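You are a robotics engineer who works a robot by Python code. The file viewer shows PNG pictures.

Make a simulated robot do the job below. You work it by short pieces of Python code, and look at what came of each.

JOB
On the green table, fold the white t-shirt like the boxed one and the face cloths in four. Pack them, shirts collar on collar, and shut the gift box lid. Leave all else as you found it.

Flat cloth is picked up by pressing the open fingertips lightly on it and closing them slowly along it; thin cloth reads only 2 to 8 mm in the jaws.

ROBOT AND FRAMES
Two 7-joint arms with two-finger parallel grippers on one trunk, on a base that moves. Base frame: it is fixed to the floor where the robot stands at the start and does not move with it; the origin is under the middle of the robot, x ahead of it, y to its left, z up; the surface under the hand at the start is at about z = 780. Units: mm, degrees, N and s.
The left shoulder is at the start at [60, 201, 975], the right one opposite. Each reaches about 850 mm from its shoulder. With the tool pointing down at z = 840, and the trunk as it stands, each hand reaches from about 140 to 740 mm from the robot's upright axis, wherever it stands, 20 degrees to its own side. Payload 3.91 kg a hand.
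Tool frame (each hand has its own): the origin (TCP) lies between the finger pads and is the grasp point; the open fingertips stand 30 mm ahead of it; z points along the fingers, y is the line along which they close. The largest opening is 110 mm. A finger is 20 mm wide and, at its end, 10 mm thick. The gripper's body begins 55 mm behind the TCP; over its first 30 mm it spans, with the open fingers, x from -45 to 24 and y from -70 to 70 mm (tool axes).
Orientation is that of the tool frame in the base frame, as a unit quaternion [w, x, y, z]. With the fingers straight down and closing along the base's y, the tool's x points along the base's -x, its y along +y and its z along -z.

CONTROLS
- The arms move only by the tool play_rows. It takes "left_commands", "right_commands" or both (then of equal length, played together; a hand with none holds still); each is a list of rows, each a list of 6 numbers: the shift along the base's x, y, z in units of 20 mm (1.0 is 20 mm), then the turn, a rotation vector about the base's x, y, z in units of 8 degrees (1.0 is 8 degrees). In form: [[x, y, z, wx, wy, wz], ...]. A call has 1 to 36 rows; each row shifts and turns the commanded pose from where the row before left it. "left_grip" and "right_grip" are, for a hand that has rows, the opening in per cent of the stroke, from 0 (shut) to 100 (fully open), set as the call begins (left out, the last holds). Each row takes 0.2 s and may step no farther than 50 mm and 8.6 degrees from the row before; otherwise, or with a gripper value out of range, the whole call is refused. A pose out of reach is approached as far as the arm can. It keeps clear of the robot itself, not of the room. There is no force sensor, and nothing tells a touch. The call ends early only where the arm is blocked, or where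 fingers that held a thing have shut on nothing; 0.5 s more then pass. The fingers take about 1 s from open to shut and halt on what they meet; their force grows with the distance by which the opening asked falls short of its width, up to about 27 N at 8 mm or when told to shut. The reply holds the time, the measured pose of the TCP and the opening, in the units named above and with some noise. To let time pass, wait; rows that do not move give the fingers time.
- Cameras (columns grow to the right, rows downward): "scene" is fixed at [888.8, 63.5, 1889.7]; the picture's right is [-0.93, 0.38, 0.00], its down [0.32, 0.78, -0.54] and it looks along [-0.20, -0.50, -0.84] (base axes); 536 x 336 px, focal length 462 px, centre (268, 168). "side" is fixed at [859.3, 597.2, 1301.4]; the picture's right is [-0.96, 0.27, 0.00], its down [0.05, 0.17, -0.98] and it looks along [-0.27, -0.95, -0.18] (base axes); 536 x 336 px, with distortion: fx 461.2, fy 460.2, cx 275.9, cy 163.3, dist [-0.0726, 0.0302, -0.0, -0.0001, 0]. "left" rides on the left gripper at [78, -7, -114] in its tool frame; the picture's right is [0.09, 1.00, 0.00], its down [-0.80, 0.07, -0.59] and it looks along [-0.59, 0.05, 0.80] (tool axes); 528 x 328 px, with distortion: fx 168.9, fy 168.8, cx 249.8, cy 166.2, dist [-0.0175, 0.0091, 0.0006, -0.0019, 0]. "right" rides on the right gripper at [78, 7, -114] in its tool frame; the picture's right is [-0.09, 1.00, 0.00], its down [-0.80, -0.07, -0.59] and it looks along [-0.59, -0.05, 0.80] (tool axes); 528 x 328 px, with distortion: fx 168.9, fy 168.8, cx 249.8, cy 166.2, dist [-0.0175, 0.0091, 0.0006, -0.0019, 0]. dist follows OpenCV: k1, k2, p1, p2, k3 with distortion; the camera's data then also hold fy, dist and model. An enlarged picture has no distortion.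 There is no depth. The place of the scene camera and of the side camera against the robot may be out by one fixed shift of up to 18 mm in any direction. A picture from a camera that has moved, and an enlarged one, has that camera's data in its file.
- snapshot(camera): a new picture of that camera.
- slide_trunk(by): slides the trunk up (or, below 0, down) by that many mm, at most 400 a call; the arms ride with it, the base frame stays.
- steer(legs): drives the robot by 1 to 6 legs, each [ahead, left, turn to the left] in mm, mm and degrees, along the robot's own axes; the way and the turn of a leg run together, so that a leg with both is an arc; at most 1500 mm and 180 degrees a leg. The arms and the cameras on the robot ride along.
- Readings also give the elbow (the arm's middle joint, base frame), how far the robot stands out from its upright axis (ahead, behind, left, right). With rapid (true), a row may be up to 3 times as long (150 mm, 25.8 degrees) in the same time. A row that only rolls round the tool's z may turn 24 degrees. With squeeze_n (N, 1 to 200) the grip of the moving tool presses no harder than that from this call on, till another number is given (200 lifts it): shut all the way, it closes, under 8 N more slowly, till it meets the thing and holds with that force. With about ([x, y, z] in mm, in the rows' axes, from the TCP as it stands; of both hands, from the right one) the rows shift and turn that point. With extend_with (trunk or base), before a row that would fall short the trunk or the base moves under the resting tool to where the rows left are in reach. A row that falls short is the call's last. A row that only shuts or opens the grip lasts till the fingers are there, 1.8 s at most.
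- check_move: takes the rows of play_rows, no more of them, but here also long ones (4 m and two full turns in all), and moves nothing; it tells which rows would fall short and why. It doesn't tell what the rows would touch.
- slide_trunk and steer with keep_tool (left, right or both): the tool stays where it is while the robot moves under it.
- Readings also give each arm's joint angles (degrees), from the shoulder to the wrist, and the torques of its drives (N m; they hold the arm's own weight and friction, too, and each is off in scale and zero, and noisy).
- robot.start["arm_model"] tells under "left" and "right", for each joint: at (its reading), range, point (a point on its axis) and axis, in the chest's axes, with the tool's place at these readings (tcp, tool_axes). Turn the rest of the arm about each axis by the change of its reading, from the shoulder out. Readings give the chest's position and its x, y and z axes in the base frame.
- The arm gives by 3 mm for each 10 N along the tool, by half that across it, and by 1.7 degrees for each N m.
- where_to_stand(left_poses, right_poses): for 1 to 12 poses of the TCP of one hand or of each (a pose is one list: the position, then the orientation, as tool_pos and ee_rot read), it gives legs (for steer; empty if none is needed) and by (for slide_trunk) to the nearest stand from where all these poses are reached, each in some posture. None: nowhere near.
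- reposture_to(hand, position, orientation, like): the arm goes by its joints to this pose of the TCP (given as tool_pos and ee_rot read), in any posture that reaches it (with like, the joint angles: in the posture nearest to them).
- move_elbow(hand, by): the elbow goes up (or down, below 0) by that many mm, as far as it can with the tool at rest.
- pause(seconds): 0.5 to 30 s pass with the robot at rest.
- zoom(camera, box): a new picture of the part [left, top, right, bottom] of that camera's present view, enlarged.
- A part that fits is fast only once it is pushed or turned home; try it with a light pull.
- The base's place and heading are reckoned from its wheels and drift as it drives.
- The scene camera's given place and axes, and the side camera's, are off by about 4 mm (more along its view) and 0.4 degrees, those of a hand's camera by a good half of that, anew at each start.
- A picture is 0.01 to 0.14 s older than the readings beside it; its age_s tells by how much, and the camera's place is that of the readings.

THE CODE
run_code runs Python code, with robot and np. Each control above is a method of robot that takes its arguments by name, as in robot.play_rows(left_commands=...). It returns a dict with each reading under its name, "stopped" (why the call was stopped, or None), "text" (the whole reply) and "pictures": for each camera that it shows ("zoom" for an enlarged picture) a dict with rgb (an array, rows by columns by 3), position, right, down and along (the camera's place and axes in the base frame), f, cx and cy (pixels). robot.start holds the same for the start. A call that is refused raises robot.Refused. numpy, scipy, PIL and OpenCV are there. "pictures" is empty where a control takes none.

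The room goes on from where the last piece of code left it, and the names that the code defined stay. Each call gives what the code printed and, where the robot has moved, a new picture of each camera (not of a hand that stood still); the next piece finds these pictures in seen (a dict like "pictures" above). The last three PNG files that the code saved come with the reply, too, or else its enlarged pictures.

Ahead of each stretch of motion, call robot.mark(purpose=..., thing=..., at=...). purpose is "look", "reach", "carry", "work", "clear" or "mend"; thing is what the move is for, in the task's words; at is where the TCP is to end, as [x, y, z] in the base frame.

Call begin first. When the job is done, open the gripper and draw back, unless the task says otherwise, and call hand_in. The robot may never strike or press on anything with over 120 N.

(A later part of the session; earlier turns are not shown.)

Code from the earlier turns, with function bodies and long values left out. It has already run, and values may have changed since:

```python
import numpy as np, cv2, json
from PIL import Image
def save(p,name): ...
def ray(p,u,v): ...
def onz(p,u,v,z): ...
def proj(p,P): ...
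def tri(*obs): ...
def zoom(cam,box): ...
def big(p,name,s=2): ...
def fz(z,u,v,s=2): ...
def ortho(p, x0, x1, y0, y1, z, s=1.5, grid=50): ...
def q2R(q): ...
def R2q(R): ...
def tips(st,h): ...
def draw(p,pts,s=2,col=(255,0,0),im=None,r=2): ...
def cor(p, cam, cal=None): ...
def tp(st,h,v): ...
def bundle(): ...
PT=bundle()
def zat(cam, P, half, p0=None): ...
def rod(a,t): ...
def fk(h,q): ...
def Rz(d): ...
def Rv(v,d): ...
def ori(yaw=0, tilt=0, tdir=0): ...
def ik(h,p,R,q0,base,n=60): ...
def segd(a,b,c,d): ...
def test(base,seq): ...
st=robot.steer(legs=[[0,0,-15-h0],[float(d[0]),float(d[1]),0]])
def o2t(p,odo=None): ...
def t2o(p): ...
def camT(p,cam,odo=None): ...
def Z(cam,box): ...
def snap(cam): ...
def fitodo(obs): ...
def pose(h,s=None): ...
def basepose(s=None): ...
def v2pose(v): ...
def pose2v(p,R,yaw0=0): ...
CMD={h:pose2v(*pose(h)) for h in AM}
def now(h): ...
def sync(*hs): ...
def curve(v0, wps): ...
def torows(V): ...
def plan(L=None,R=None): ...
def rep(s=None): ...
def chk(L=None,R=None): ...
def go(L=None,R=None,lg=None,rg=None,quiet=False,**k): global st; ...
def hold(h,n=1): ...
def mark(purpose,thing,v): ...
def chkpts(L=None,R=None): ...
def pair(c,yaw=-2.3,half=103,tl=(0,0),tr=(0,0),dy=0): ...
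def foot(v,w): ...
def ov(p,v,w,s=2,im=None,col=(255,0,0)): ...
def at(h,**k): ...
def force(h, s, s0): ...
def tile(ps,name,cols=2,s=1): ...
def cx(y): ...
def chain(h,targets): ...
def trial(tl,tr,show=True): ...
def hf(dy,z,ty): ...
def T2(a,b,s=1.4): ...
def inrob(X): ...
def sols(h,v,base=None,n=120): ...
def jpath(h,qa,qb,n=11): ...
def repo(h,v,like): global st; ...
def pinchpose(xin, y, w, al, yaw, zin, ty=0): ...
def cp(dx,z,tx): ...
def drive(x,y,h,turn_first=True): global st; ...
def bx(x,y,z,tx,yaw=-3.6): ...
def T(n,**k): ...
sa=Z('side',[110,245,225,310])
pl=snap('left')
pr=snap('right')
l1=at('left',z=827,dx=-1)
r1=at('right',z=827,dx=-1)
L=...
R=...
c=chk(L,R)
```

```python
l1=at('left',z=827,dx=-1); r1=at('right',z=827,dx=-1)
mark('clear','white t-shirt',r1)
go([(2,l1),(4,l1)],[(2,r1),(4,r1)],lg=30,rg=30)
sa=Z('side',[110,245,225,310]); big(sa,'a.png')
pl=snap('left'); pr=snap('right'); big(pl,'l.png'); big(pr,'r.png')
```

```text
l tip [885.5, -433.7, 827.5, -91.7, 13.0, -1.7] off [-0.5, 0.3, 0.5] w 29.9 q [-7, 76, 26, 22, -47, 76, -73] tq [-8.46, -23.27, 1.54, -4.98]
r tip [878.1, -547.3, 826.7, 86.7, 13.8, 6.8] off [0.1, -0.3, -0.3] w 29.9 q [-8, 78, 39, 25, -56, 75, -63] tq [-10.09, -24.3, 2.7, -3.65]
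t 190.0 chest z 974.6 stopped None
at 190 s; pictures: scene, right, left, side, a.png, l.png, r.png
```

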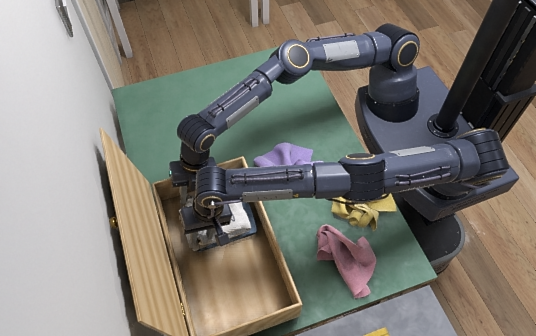

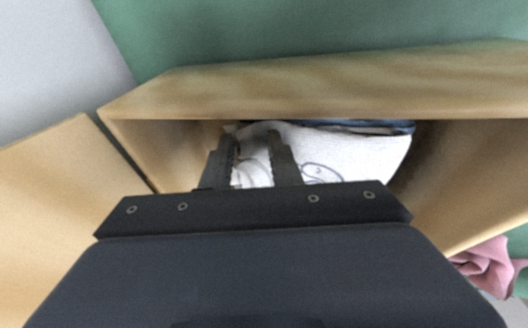

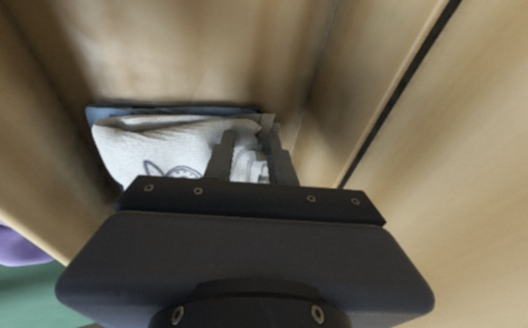

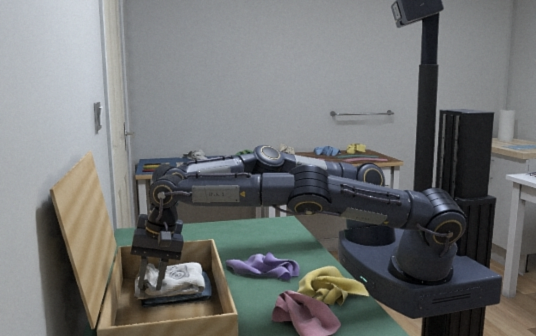

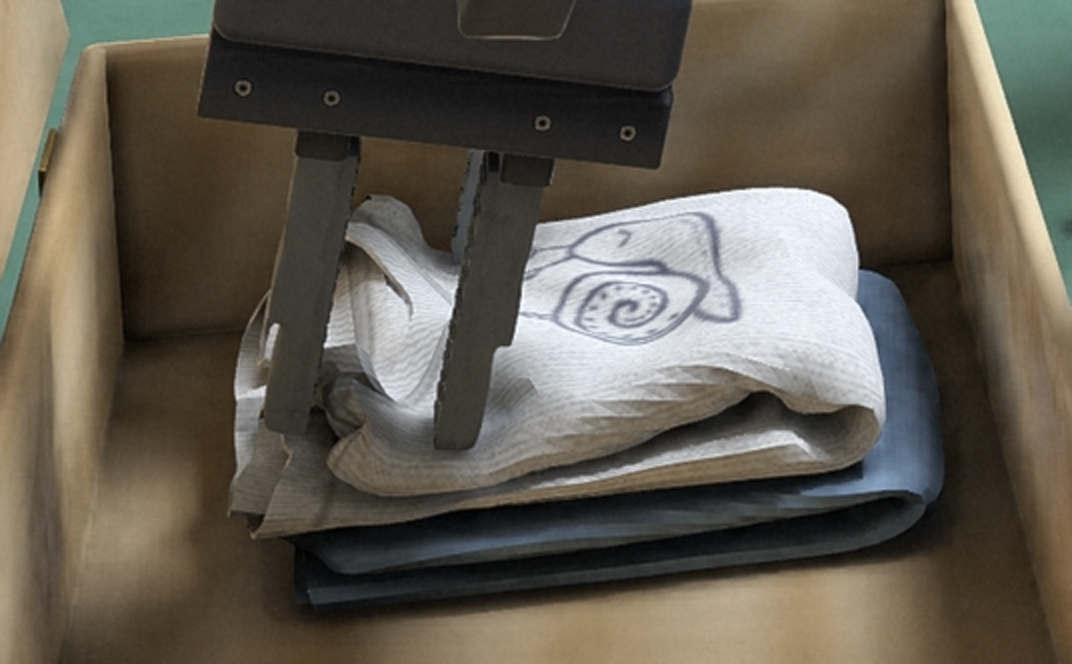

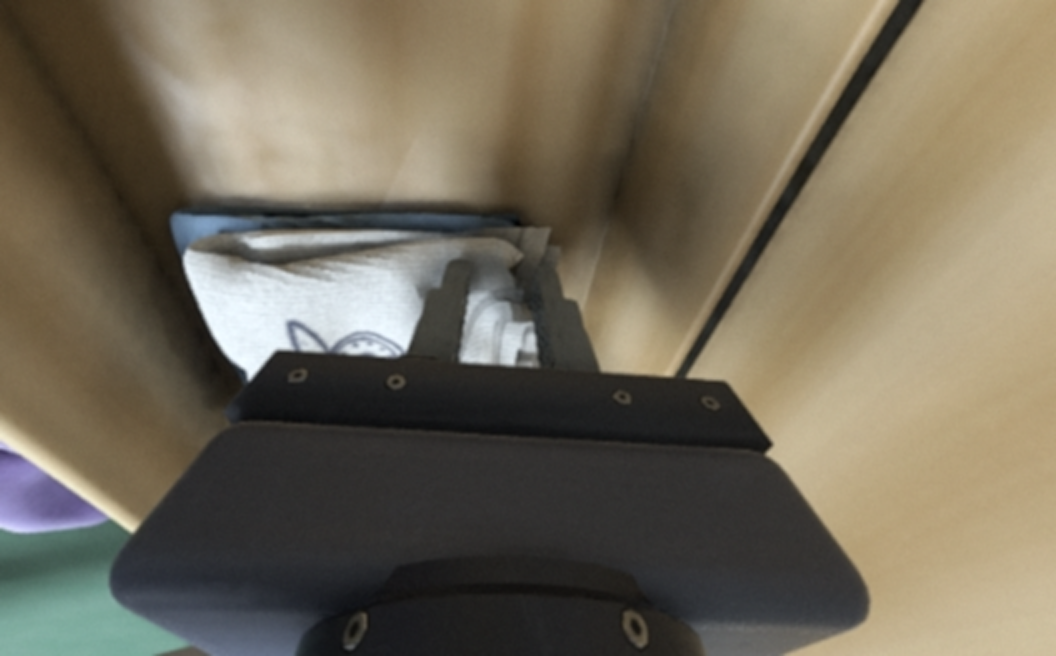

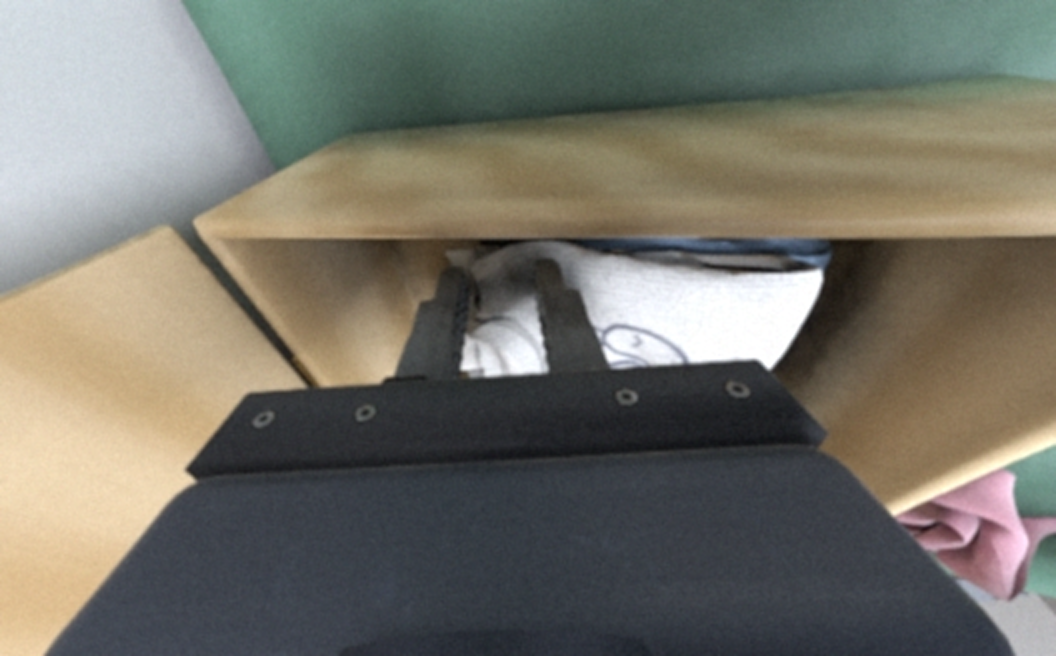

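```python
L=[(4,at('left',x=912,z=828,tx=19)),(6,at('left',x=914,z=846,tx=21)),(9,at('left',x=890,z=900,tx=20,y=-425)),(13,at('left',x=810,z=950,y=-390,tx=14))]
R=[(4,at('right',x=904,z=828,tx=20)),(6,at('right',x=906,z=846,tx=22)),(9,at('right',x=880,z=900,tx=21,y=-560)),(13,at('right',x=790,z=950,y=-640,tx=14))]
c=chk(L,R)
if 'every row' in c['text']:
    mark('clear','white t-shirt',R[-1][1])
    go(L,R)
sa=Z('side',[110,245,225,310]); big(sa,'a.png')
sb=Z('scene',[160,170,290,280]); big(sb,'b.png')
pl=snap('left'); pr=snap('right'); tile([pl,pr],'l.png',1,2)
```

```text
left_commands 13 max step 30.5 1.9
right_commands 13 max step 40.0 2.2
every row is in reach
l tip [809.8, -390.2, 950.6, -91.4, 14.3, -1.9] off [-0.2, -0.2, 0.6] w 29.9 q [-1, 50, 30, 52, -46, 77, -65] tq [-7.43, -19.06, 3.09, -5.61]
r tip [789.6, -640.6, 950.1, 86.8, 14.2, 6.9] off [-0.4, -0.6, 0.1] w 29.9 q [7, 49, 43, 60, -50, 76, -56] tq [-8.55, -18.93, 4.96, -4.6]
t 195.7 chest z 974.2 stopped None
at 196 s; pictures: scene, right, left, side, a.png, b.png, l.png
```

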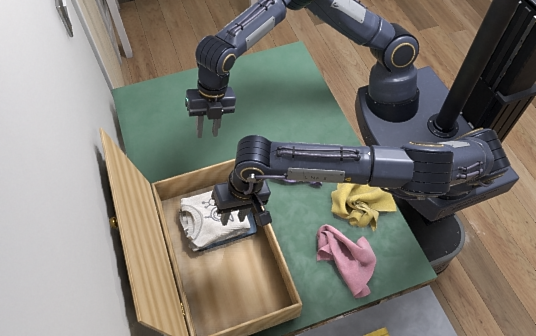

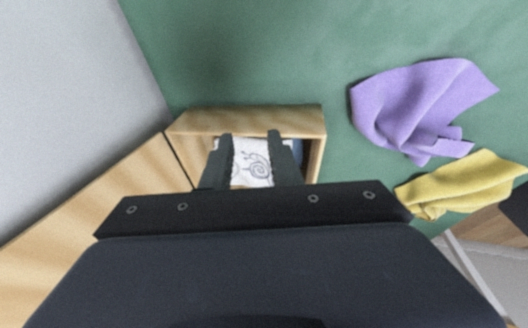

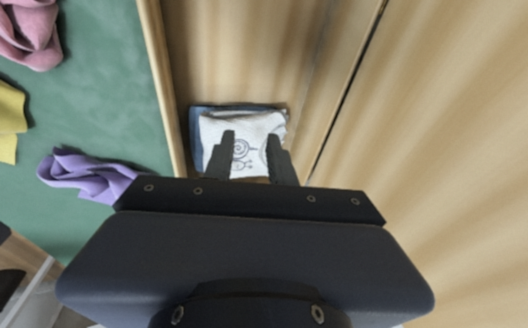

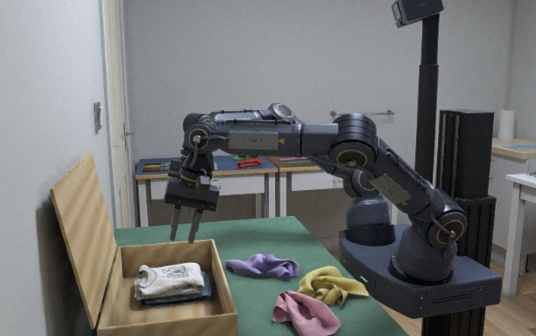

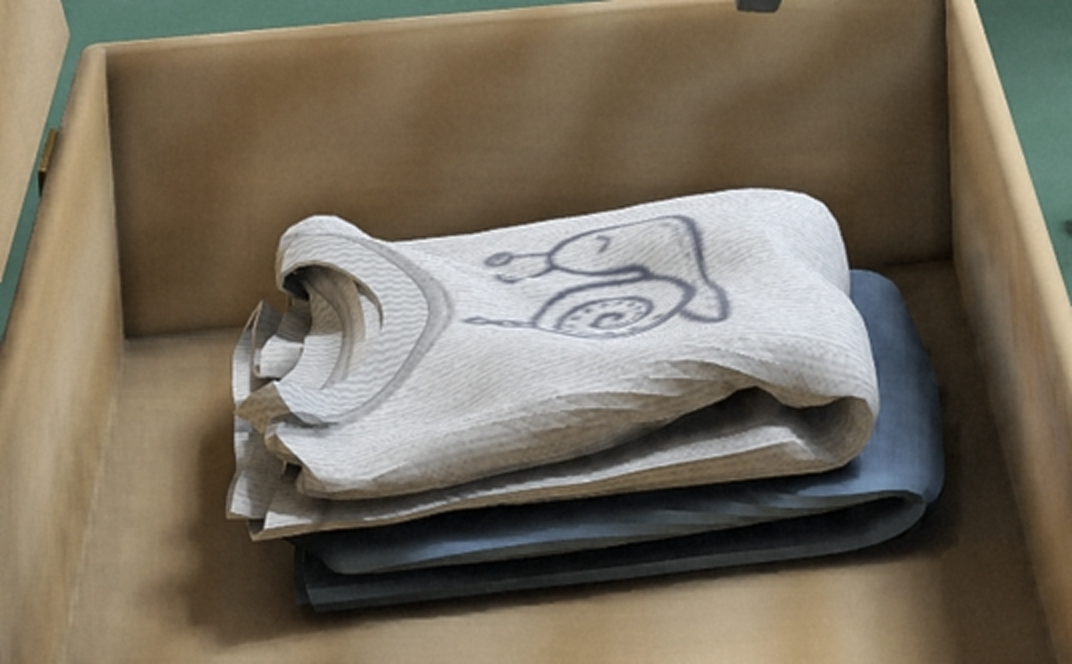

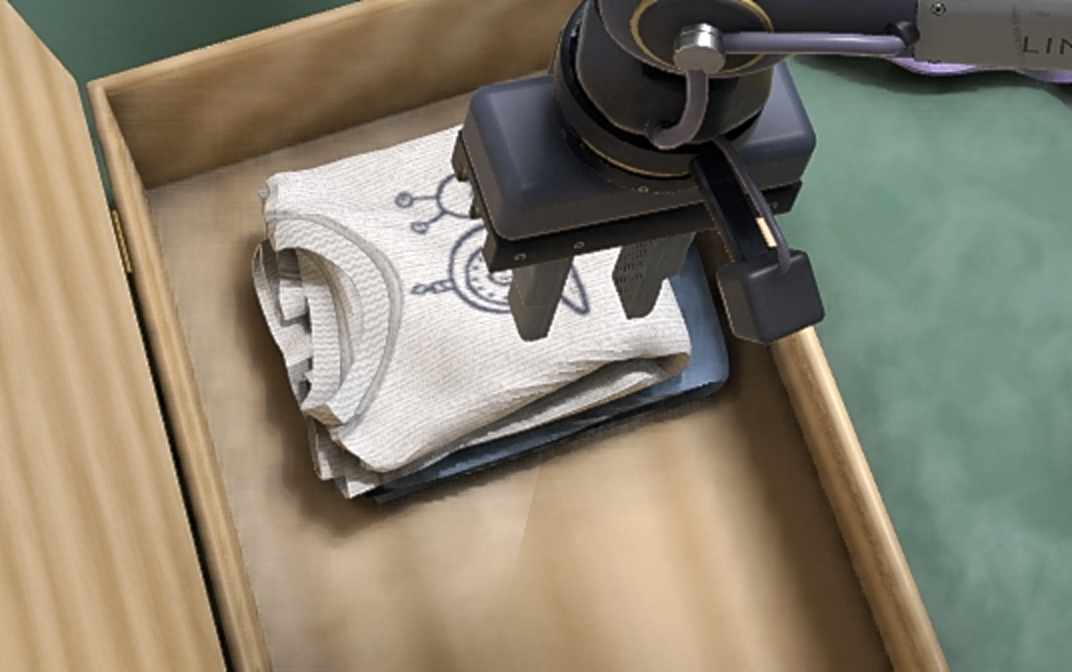

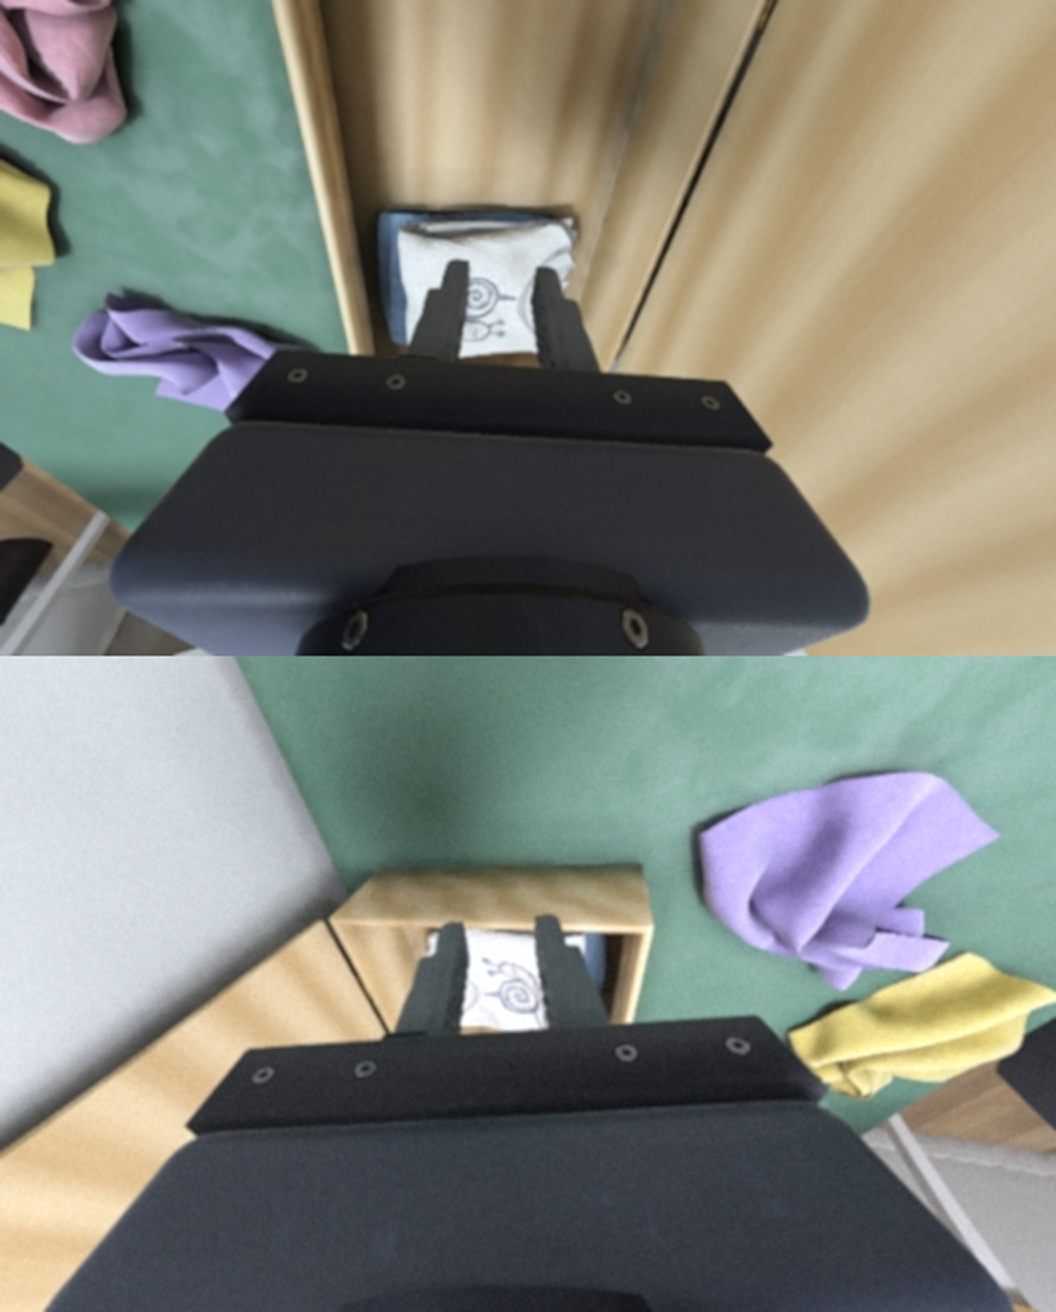

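```python
T('hump',sa=(322,218),sb=(272,195))
T('ltip',sa=(237,410),sb=(300,410))
T('lsh',sa=(300,490),sb=(378,472))
T('neck',sa=(452,303),sb=(401,298))
T('antenna',sa=(499,260),sb=(405,200))
T('kink',sa=(745,378),sb=(628,358))
T('hemL',sa=(255,538),sb=(350,497))
print(PT)
pl2=Z('left',[170,85,310,185]); pr2=Z('right',[190,110,330,200])
tile([pl2,pr2],'l.png',1,2)
big(ortho(sb,700,980,-620,-380,830,3),'o.png',1)
```

```text
hump [901.0, -545.0, 835.0] [2.8, 2.8]
ltip [920.0, -450.0, 825.0] [0.7, 0.7]
lsh [902.0, -415.0, 818.0] [2.5, 2.5]
neck [866.0, -478.0, 835.0] [1.1, 1.1]
antenna [851.0, -527.0, 825.0] [0.2, 0.2]
kink [792.0, -418.0, 832.0] [3.0, 3.0]
hemL [914.0, -413.0, 808.0] [1.2, 1.2]
{'T1': array([  337.95996267, -1032.79307846,   776.89834115]), 'T2': array([ 372.96510275, -135.83238574,  773.56800577]), 'hemR': array([ 504.18178313, -998.01387881,  781.4671511 ]), 'sla': array([ 474.86457952, -807.91920863,  784.31360132]), 'slb': array([ 432.60558981, -733.54181557,  782.37086164]), 'pu1': array([ 498.15603157, -600.17024876,  777.45151796]), 'ye1': array([ 375.78180625, -331.80513288,  781.84598799]), 'ye2': array([ 458.21536435, -506.82042426,  782.54471972]), 'ye3': array([ 463.34026023, -299.80445108,  786.47373581]), 'pi1': array([ 492.34127185, -301.30494069,  778.8906717 ]), 'boxFR': array([ 712.9478517 , -596.22057942,  868.22743829]), 'boxFL': array([ 960.90445223, -605.42317179,  869.32760379]), 'boxNR': array([ 731.1227212 , -175.37085101,  871.36536993]), 'lidF': array([1010.7727523 , -608.10011004, 1125.58787467]), 'lidN': array([1031.174375  , -188.3919851 , 1125.92146849]), 'hemL': array([  772.81927918, -1009.6975961 ,   783.41119511]), 'bcF': array([ 925.59378366, -533.16463705,  791.68140355]), 'bcN': array([ 930.21709568, -448.11940354,  794.71232924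]), 'bsN': array([ 908.54211408, -420.73920195,  793.52597913]), 'bsF': array([ 899.13130121, -566.56682918,  796.59220365]), 'bfF': array([ 758.73640611, -547.94293185,  802.03633473]), 'bfN': array([ 763.52996594, -412.18903667,  799.25807301]), 'flFL': array([ 954.63384722, -597.98574134,  783.5846728 ]), 'flFR': array([ 718.5438695 , -587.28476756,  783.45930361]), 'colF': array([ 697.63336651, -648.87529424,  781.34497343])}
at 196 s; pictures: l.png, o.png
```

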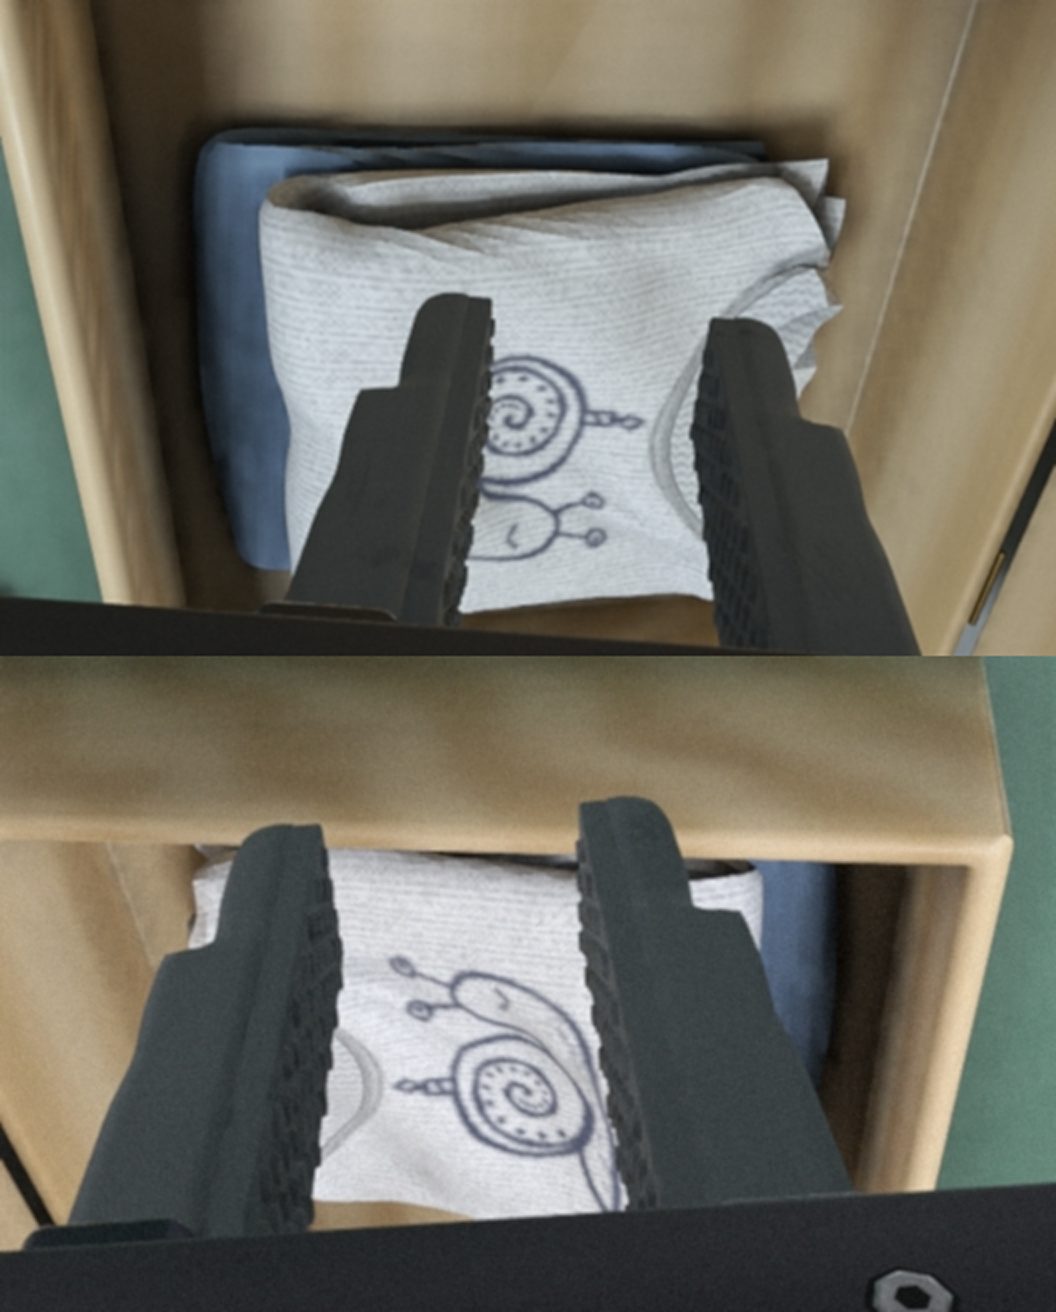

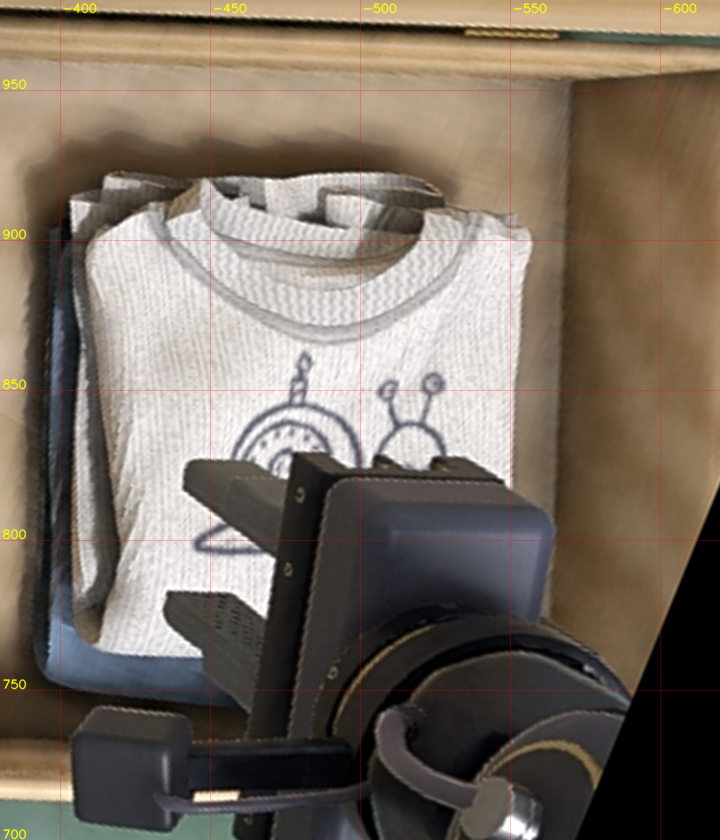

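```python
pr2=Z('right',[335,45,515,175]); big(pr2,'r.png',2)
pl2=Z('left',[20,120,160,220]); big(pl2,'l.png',2)
sa=Z('side',[220,240,310,295]); big(sa,'a.png',2)
```

```text
at 196 s; pictures: r.png, l.png, a.png
```

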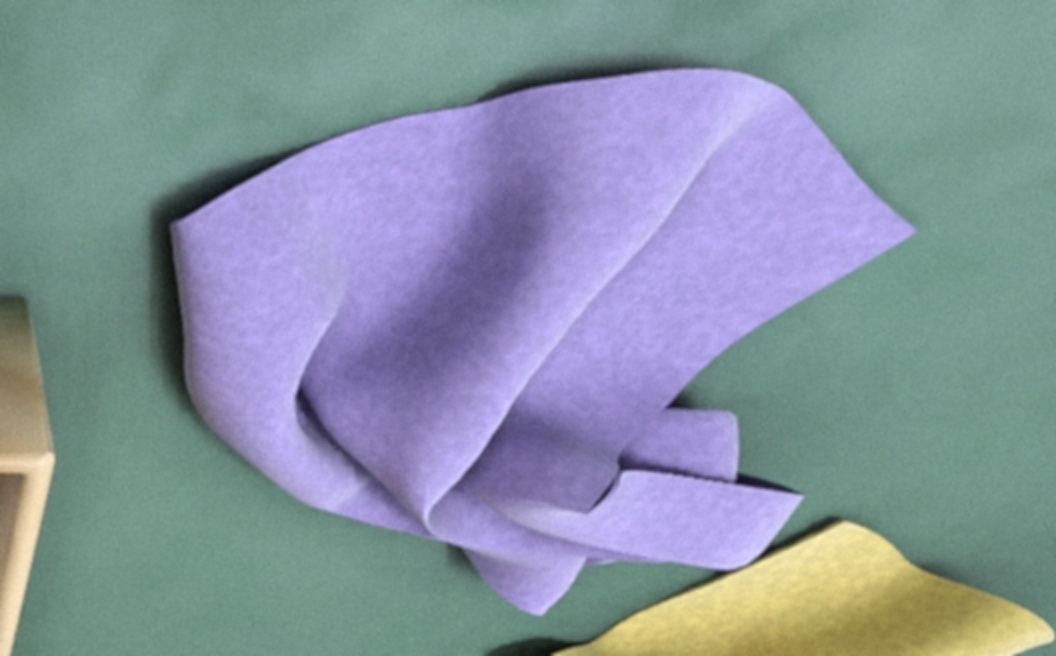

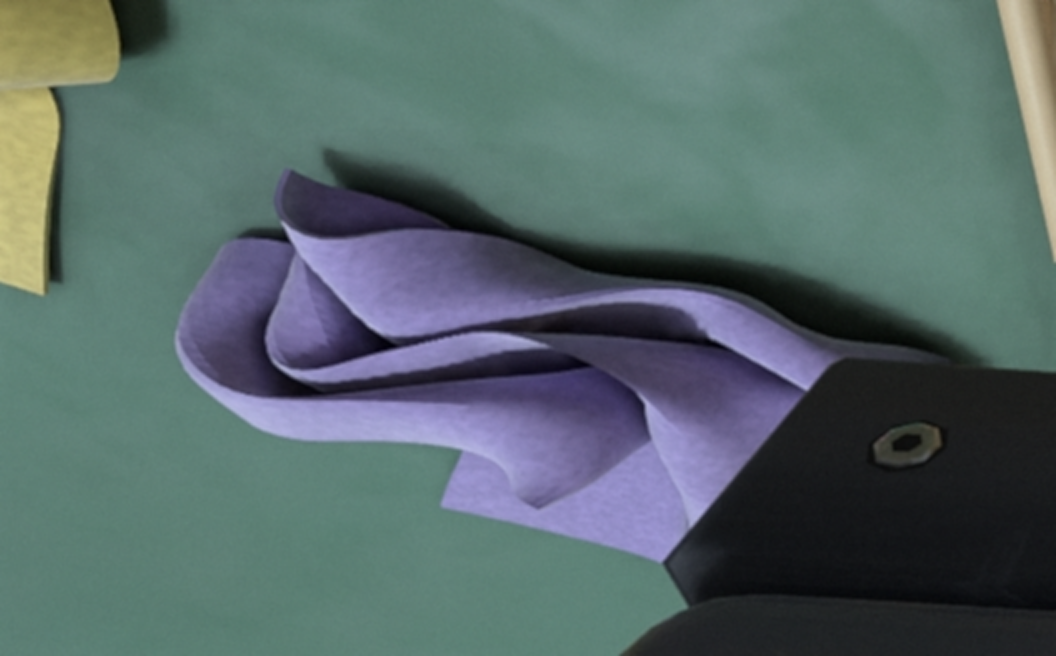

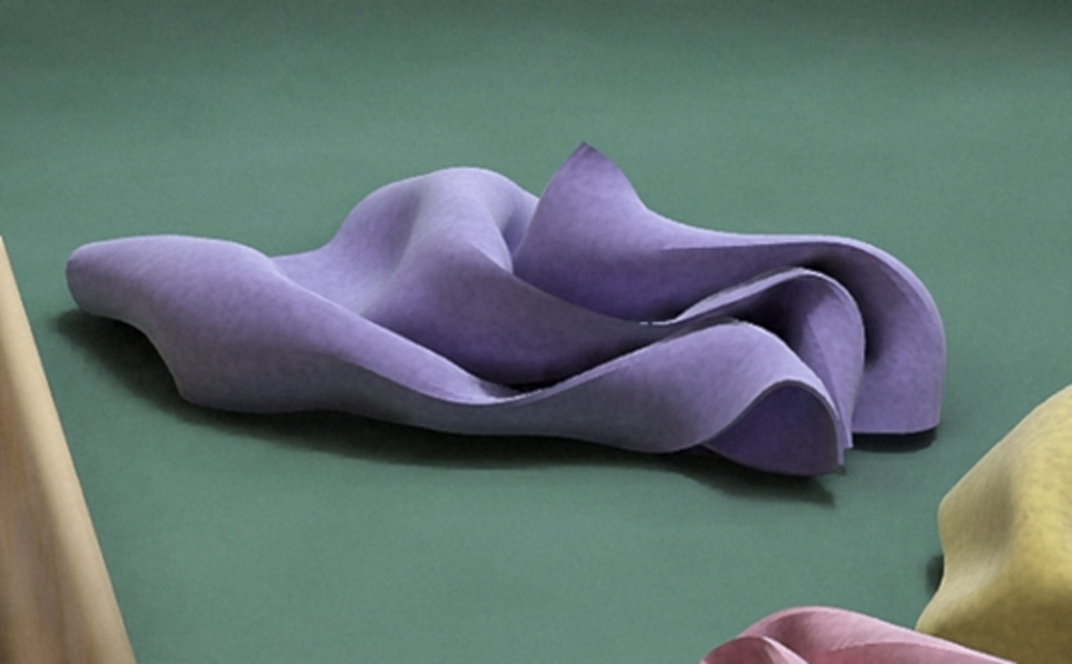

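```python
A=T('A',pr2=(915,230),pl2=(442,506))
B=T('B',pr2=(802,495),pl2=(538,507),sa=(585,143))
print(onz(*fz(pr2,915,230),781))
T('C?',pl2=(290,170),sa=(838,472))
T('loop bottom',pl2=(232,240),sa=(938,428))
T('loop bottom',pr2=(735,415),sa=(938,428))
T('far',pr2=(173,223),sa=(70,255))
big(ortho(pr2,440,720,-700,-440,795,3.5),'o.png',1)
pr3=Z('right',[410,105,490,165]); big(pr3,'r.png',2)
sb=Z('scene',[240,130,330,200]); big(sb,'b.png',2)
```

```text
A [498.0, -600.0, 779.0] [0.3, 0.3]
B [553.0, -562.0, 835.0] [21.3, 11.3, 11.0]
[ 499.18307097 -600.36612668  781.        ]
C? [529.0, -474.0, 784.0] [1.0, 1.0]
loop bottom [500.0, -497.0, 779.0] [1.3, 1.3]
loop bottom [488.0, -533.0, 762.0] [1.7, 1.7]
far [676.0, -620.0, 792.0] [0.8, 0.8]
at 196 s; pictures: o.png, r.png, b.png
```

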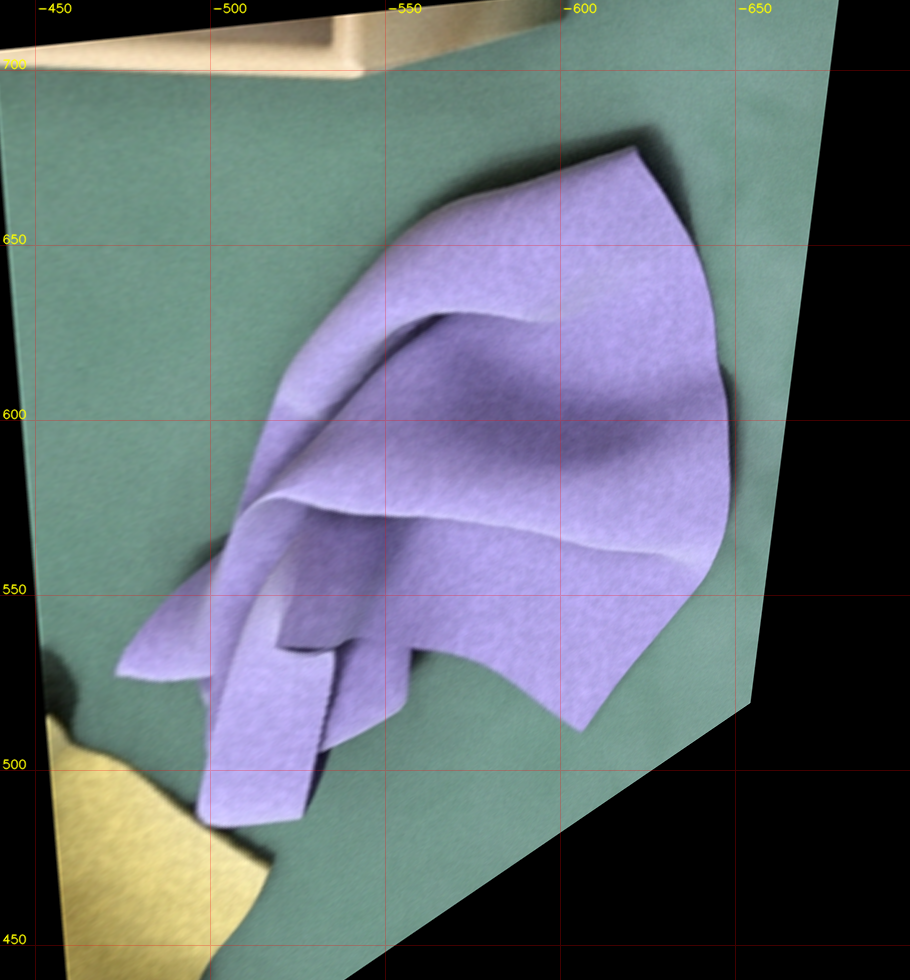

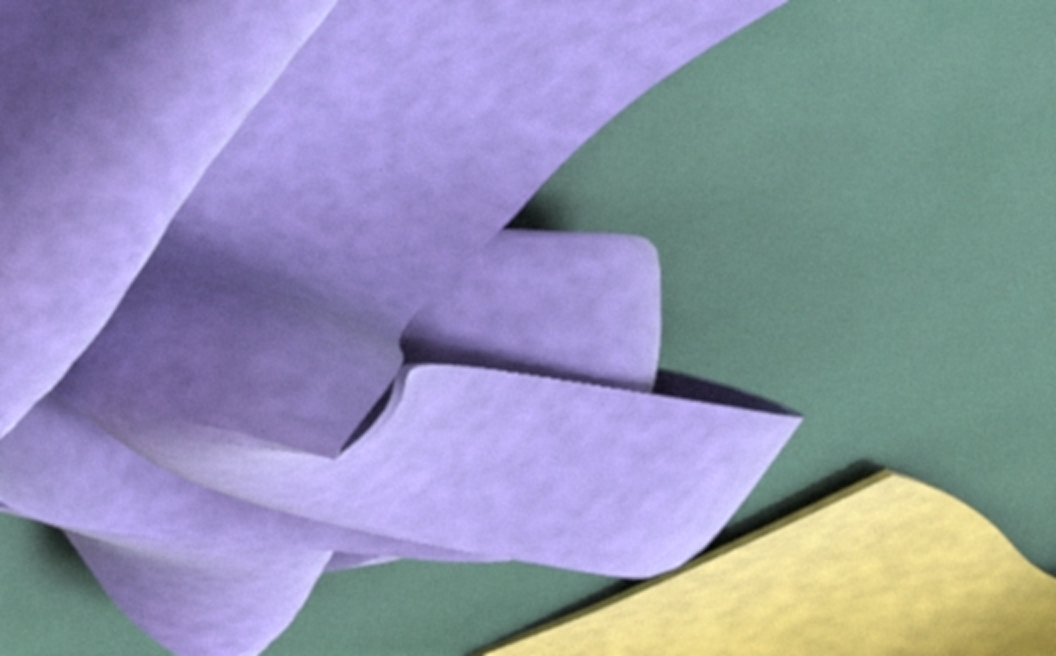

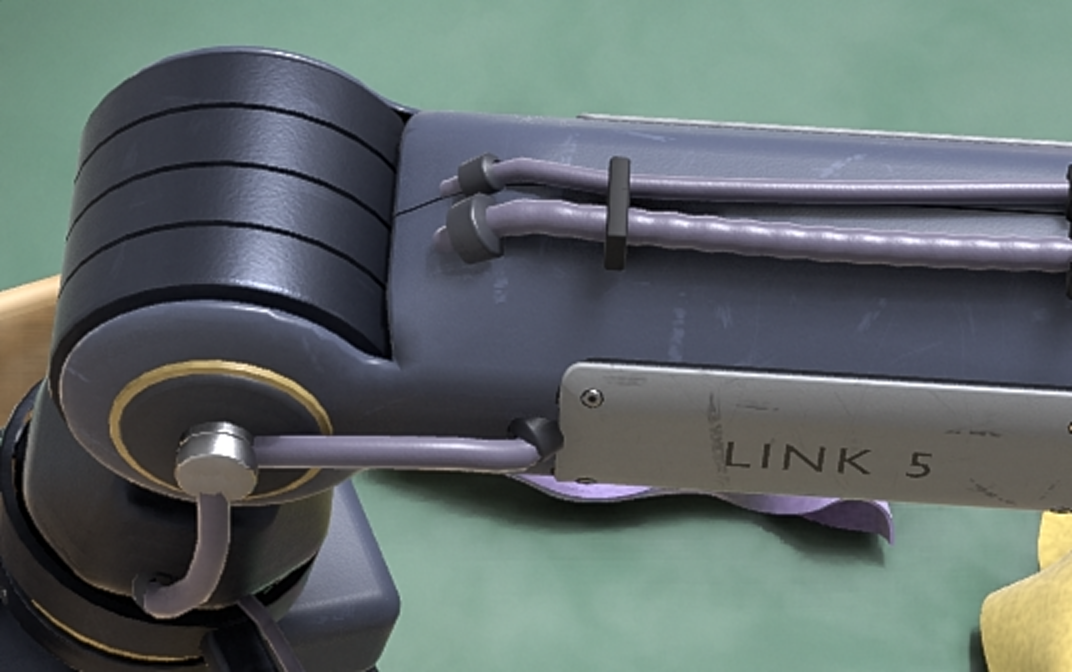

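```python
B=T('B',pr3=(337,457),pl2=(538,507),sa=(585,143))
B=T('B',pr3=(405,365),pl2=(538,507),sa=(585,143))
B=T('B',pl2=(538,507),sa=(585,143))
for p,n in((pr3,'r'),(pl2,'l'),(sa,'s')): print(n,((proj(p,B)+.5)*2).round())
P=T('strip end',pr3=(802,415),pl2=(180,340));print(((proj(sa,P)+.5)*2).round())
P=T('strip end',pr3=(802,415),sa=(940,330));print(((proj(pl2,P)+.5)*2).round())
s2=Z('side',[255,248,305,283]); big(s2,'a.png',2)
l2=Z('left',[38,140,118,202]); big(l2,'l.png',2)
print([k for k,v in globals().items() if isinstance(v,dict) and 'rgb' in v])
```

```text
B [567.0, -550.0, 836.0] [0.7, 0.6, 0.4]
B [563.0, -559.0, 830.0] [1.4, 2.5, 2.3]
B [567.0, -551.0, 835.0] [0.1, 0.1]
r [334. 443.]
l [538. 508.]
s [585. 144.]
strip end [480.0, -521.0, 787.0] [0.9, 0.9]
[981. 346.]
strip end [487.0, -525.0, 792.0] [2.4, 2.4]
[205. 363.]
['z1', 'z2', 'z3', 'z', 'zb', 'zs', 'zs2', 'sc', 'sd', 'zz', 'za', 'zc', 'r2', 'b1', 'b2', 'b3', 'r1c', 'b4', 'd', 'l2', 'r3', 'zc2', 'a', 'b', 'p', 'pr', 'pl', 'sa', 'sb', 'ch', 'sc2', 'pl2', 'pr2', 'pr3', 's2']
at 196 s; pictures: a.png, l.png
```

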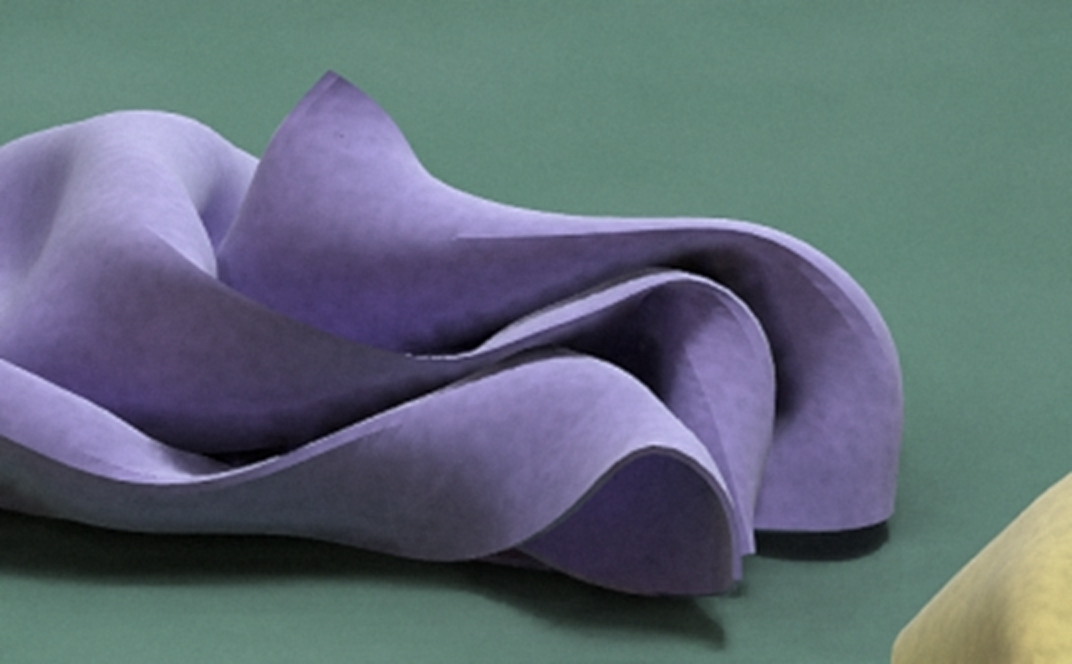

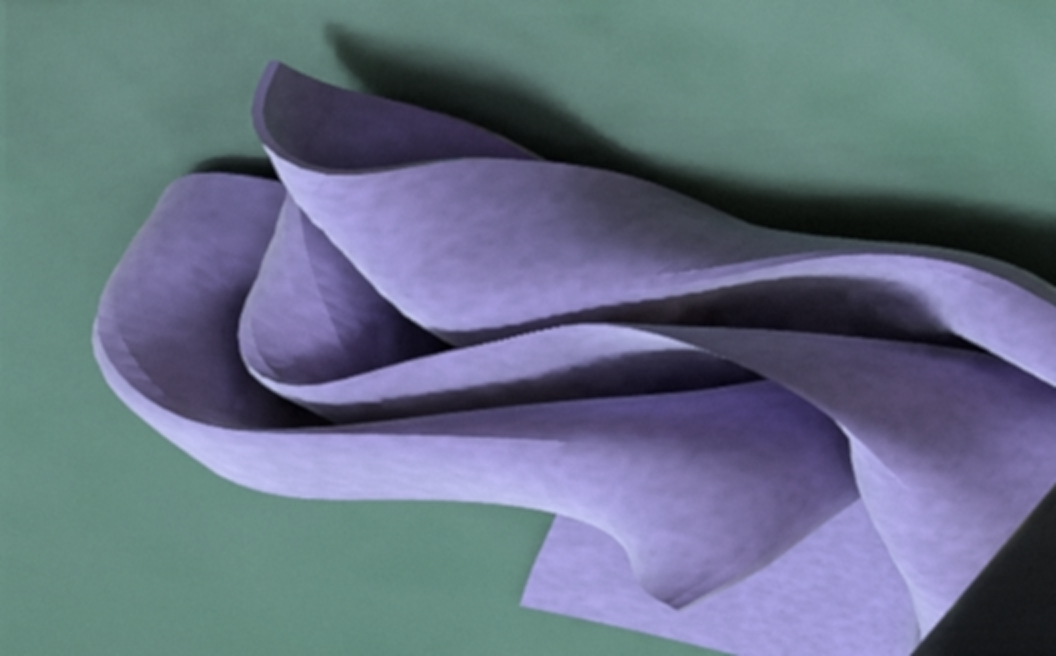

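```python
gA=np.array([511.5,-600,786,90,0,0.])
R=[(6,np.array([590,-612,905,89,5,2.])),(9,np.array([516,-601,850,90,0,0.])),(13,gA)]
L=[(6,np.array([690,-370,965,-91,7,-15.])),(13,np.array([580,-380,960,-90,0,-35.]))]
c=chk(L,R)
Image.fromarray(ov(pr2,[511.5,-600,780,90,0,0],34)).save('r.png')
if 'every row' in c['text']:
    mark('reach','purple face cloth',gA)
    go(L,R,lg=40,rg=34)
pr=Z('right',[190,90,330,190]); Image.fromarray(ov(pr,[511.5,-600,780,90,0,0],34)).save('r2.png')
sa=Z('side',[235,240,325,295]); big(sa,'a.png',2)
```

```text
left_commands 13 max step 23.6 3.7
right_commands 13 max step 39.6 2.2
every row is in reach
l tip [579.3, -379.8, 960.5, -90.1, -0.2, -35.0] off [-0.7, 0.2, 0.5] w 39.8 q [41, 22, 51, 100, -2, 64, -81] tq [-4.12, -12.4, 4.01, -5.54]
r tip [510.7, -600.8, 785.9, 90.1, 0.2, 0.1] off [-0.8, -0.8, -0.1] w 33.7 q [8, 40, 38, 120, -56, 53, -20] tq [-5.52, -13.48, 4.39, -2.74]
t 198.8 chest z 974.4 stopped None
at 199 s; pictures: scene, right, left, side, r.png, r2.png, a.png
```

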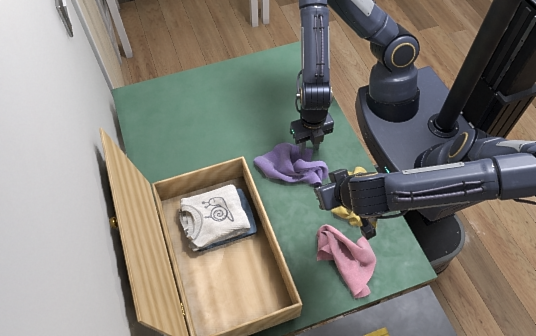

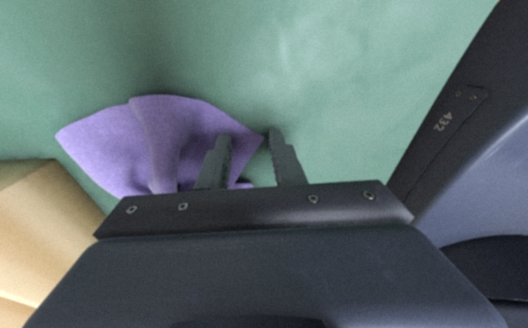

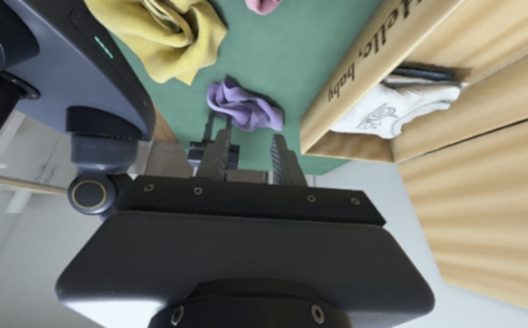

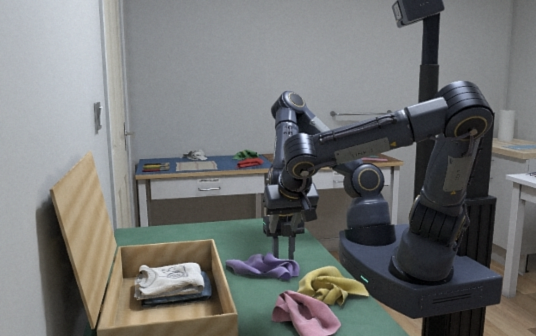

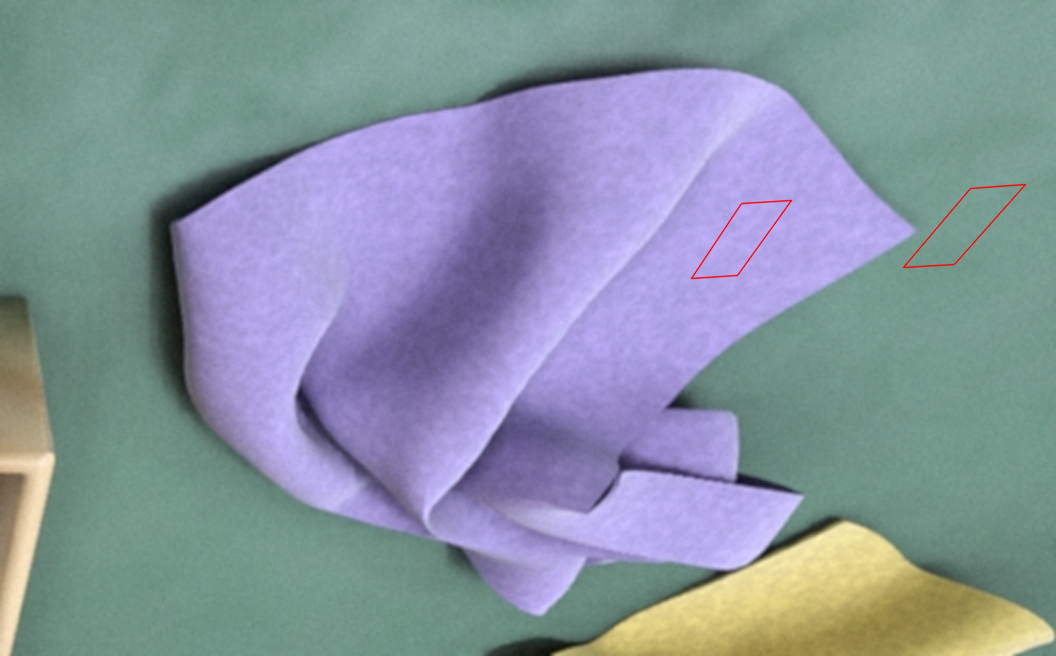

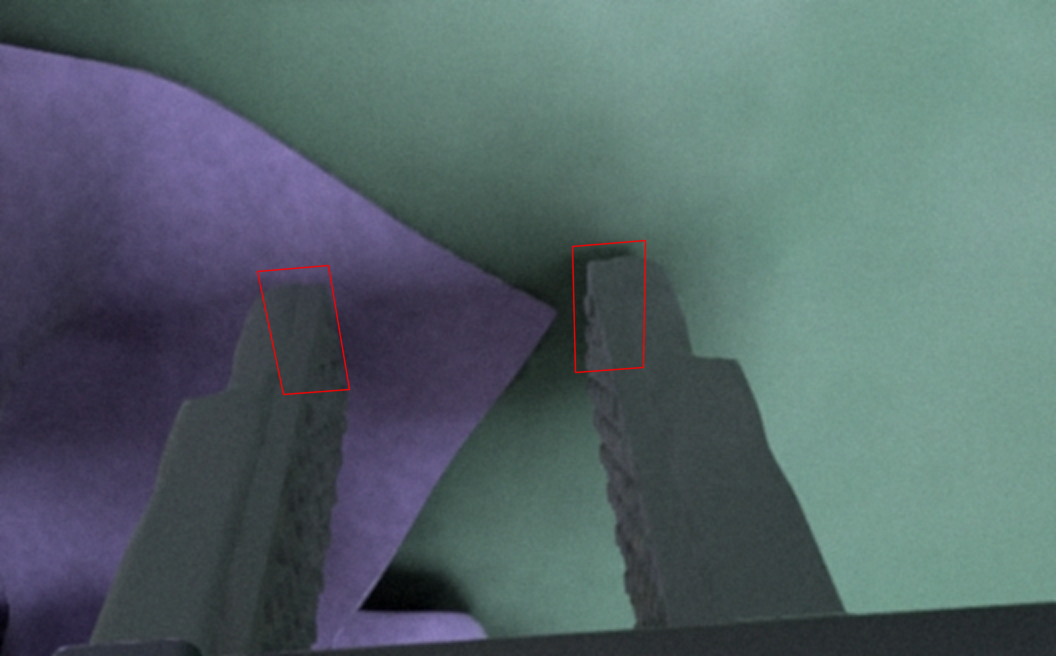

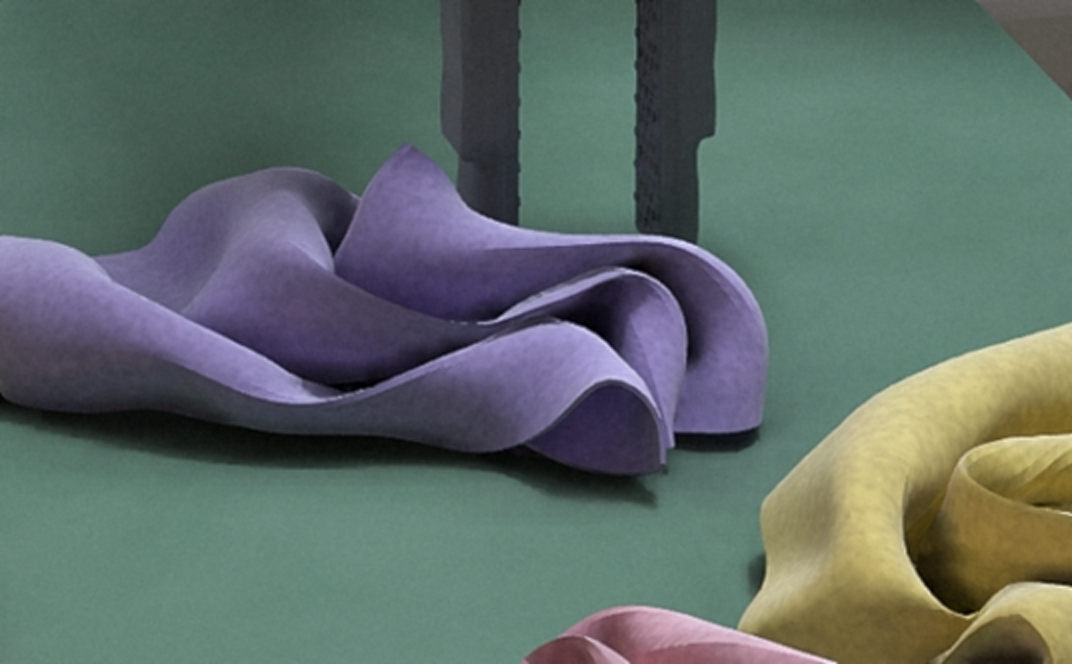

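```python
s0=st
g=at('right',z=777.5,x=512.5,y=-599.5)
mark('reach','purple face cloth',g)
go(None,[(2,g)]); print(force('right',st,s0))
go(None,hold('right',7),rg=0,squeeze_n=7.5)
pr=Z('right',[190,90,330,190]); big(pr,'r2.png')
sb=Z('scene',[250,125,340,190]); big(sb,'b.png',2)
```

```text
l tip [579.7, -379.8, 961.4, -89.9, -0.1, -34.9] off [-0.3, 0.2, 1.4] w 39.8 q [41, 22, 51, 100, -2, 64, -81] tq [-4.25, -11.83, 3.48, -5.15]
r tip [511.4, -600.1, 780.9, 90.1, 0.3, 0.0] off [-1.1, -0.6, 3.4] w 33.7 q [8, 41, 38, 120, -57, 53, -20] tq [-5.58, -10.57, 2.93, -2.12]
t 199.5 chest z 974.6 stopped None
[-1.4 -2.5 10.8]
l tip [580.0, -379.6, 961.1, -89.9, -0.1, -34.9] off [0.0, 0.4, 1.1] w 39.8 q [41, 22, 51, 100, -2, 64, -81] tq [-4.25, -12.5, 3.69, -5.29]
r tip [513.1, -599.3, 781.0, 89.9, 0.2, 0.1] off [0.6, 0.2, 3.5] w 2.7 q [8, 41, 38, 119, -57, 53, -20] tq [-4.06, -9.5, 2.39, -0.92]
t 203.2 chest z 974.4 stopped None
at 203 s; pictures: scene, right, side, r2.png, b.png
```

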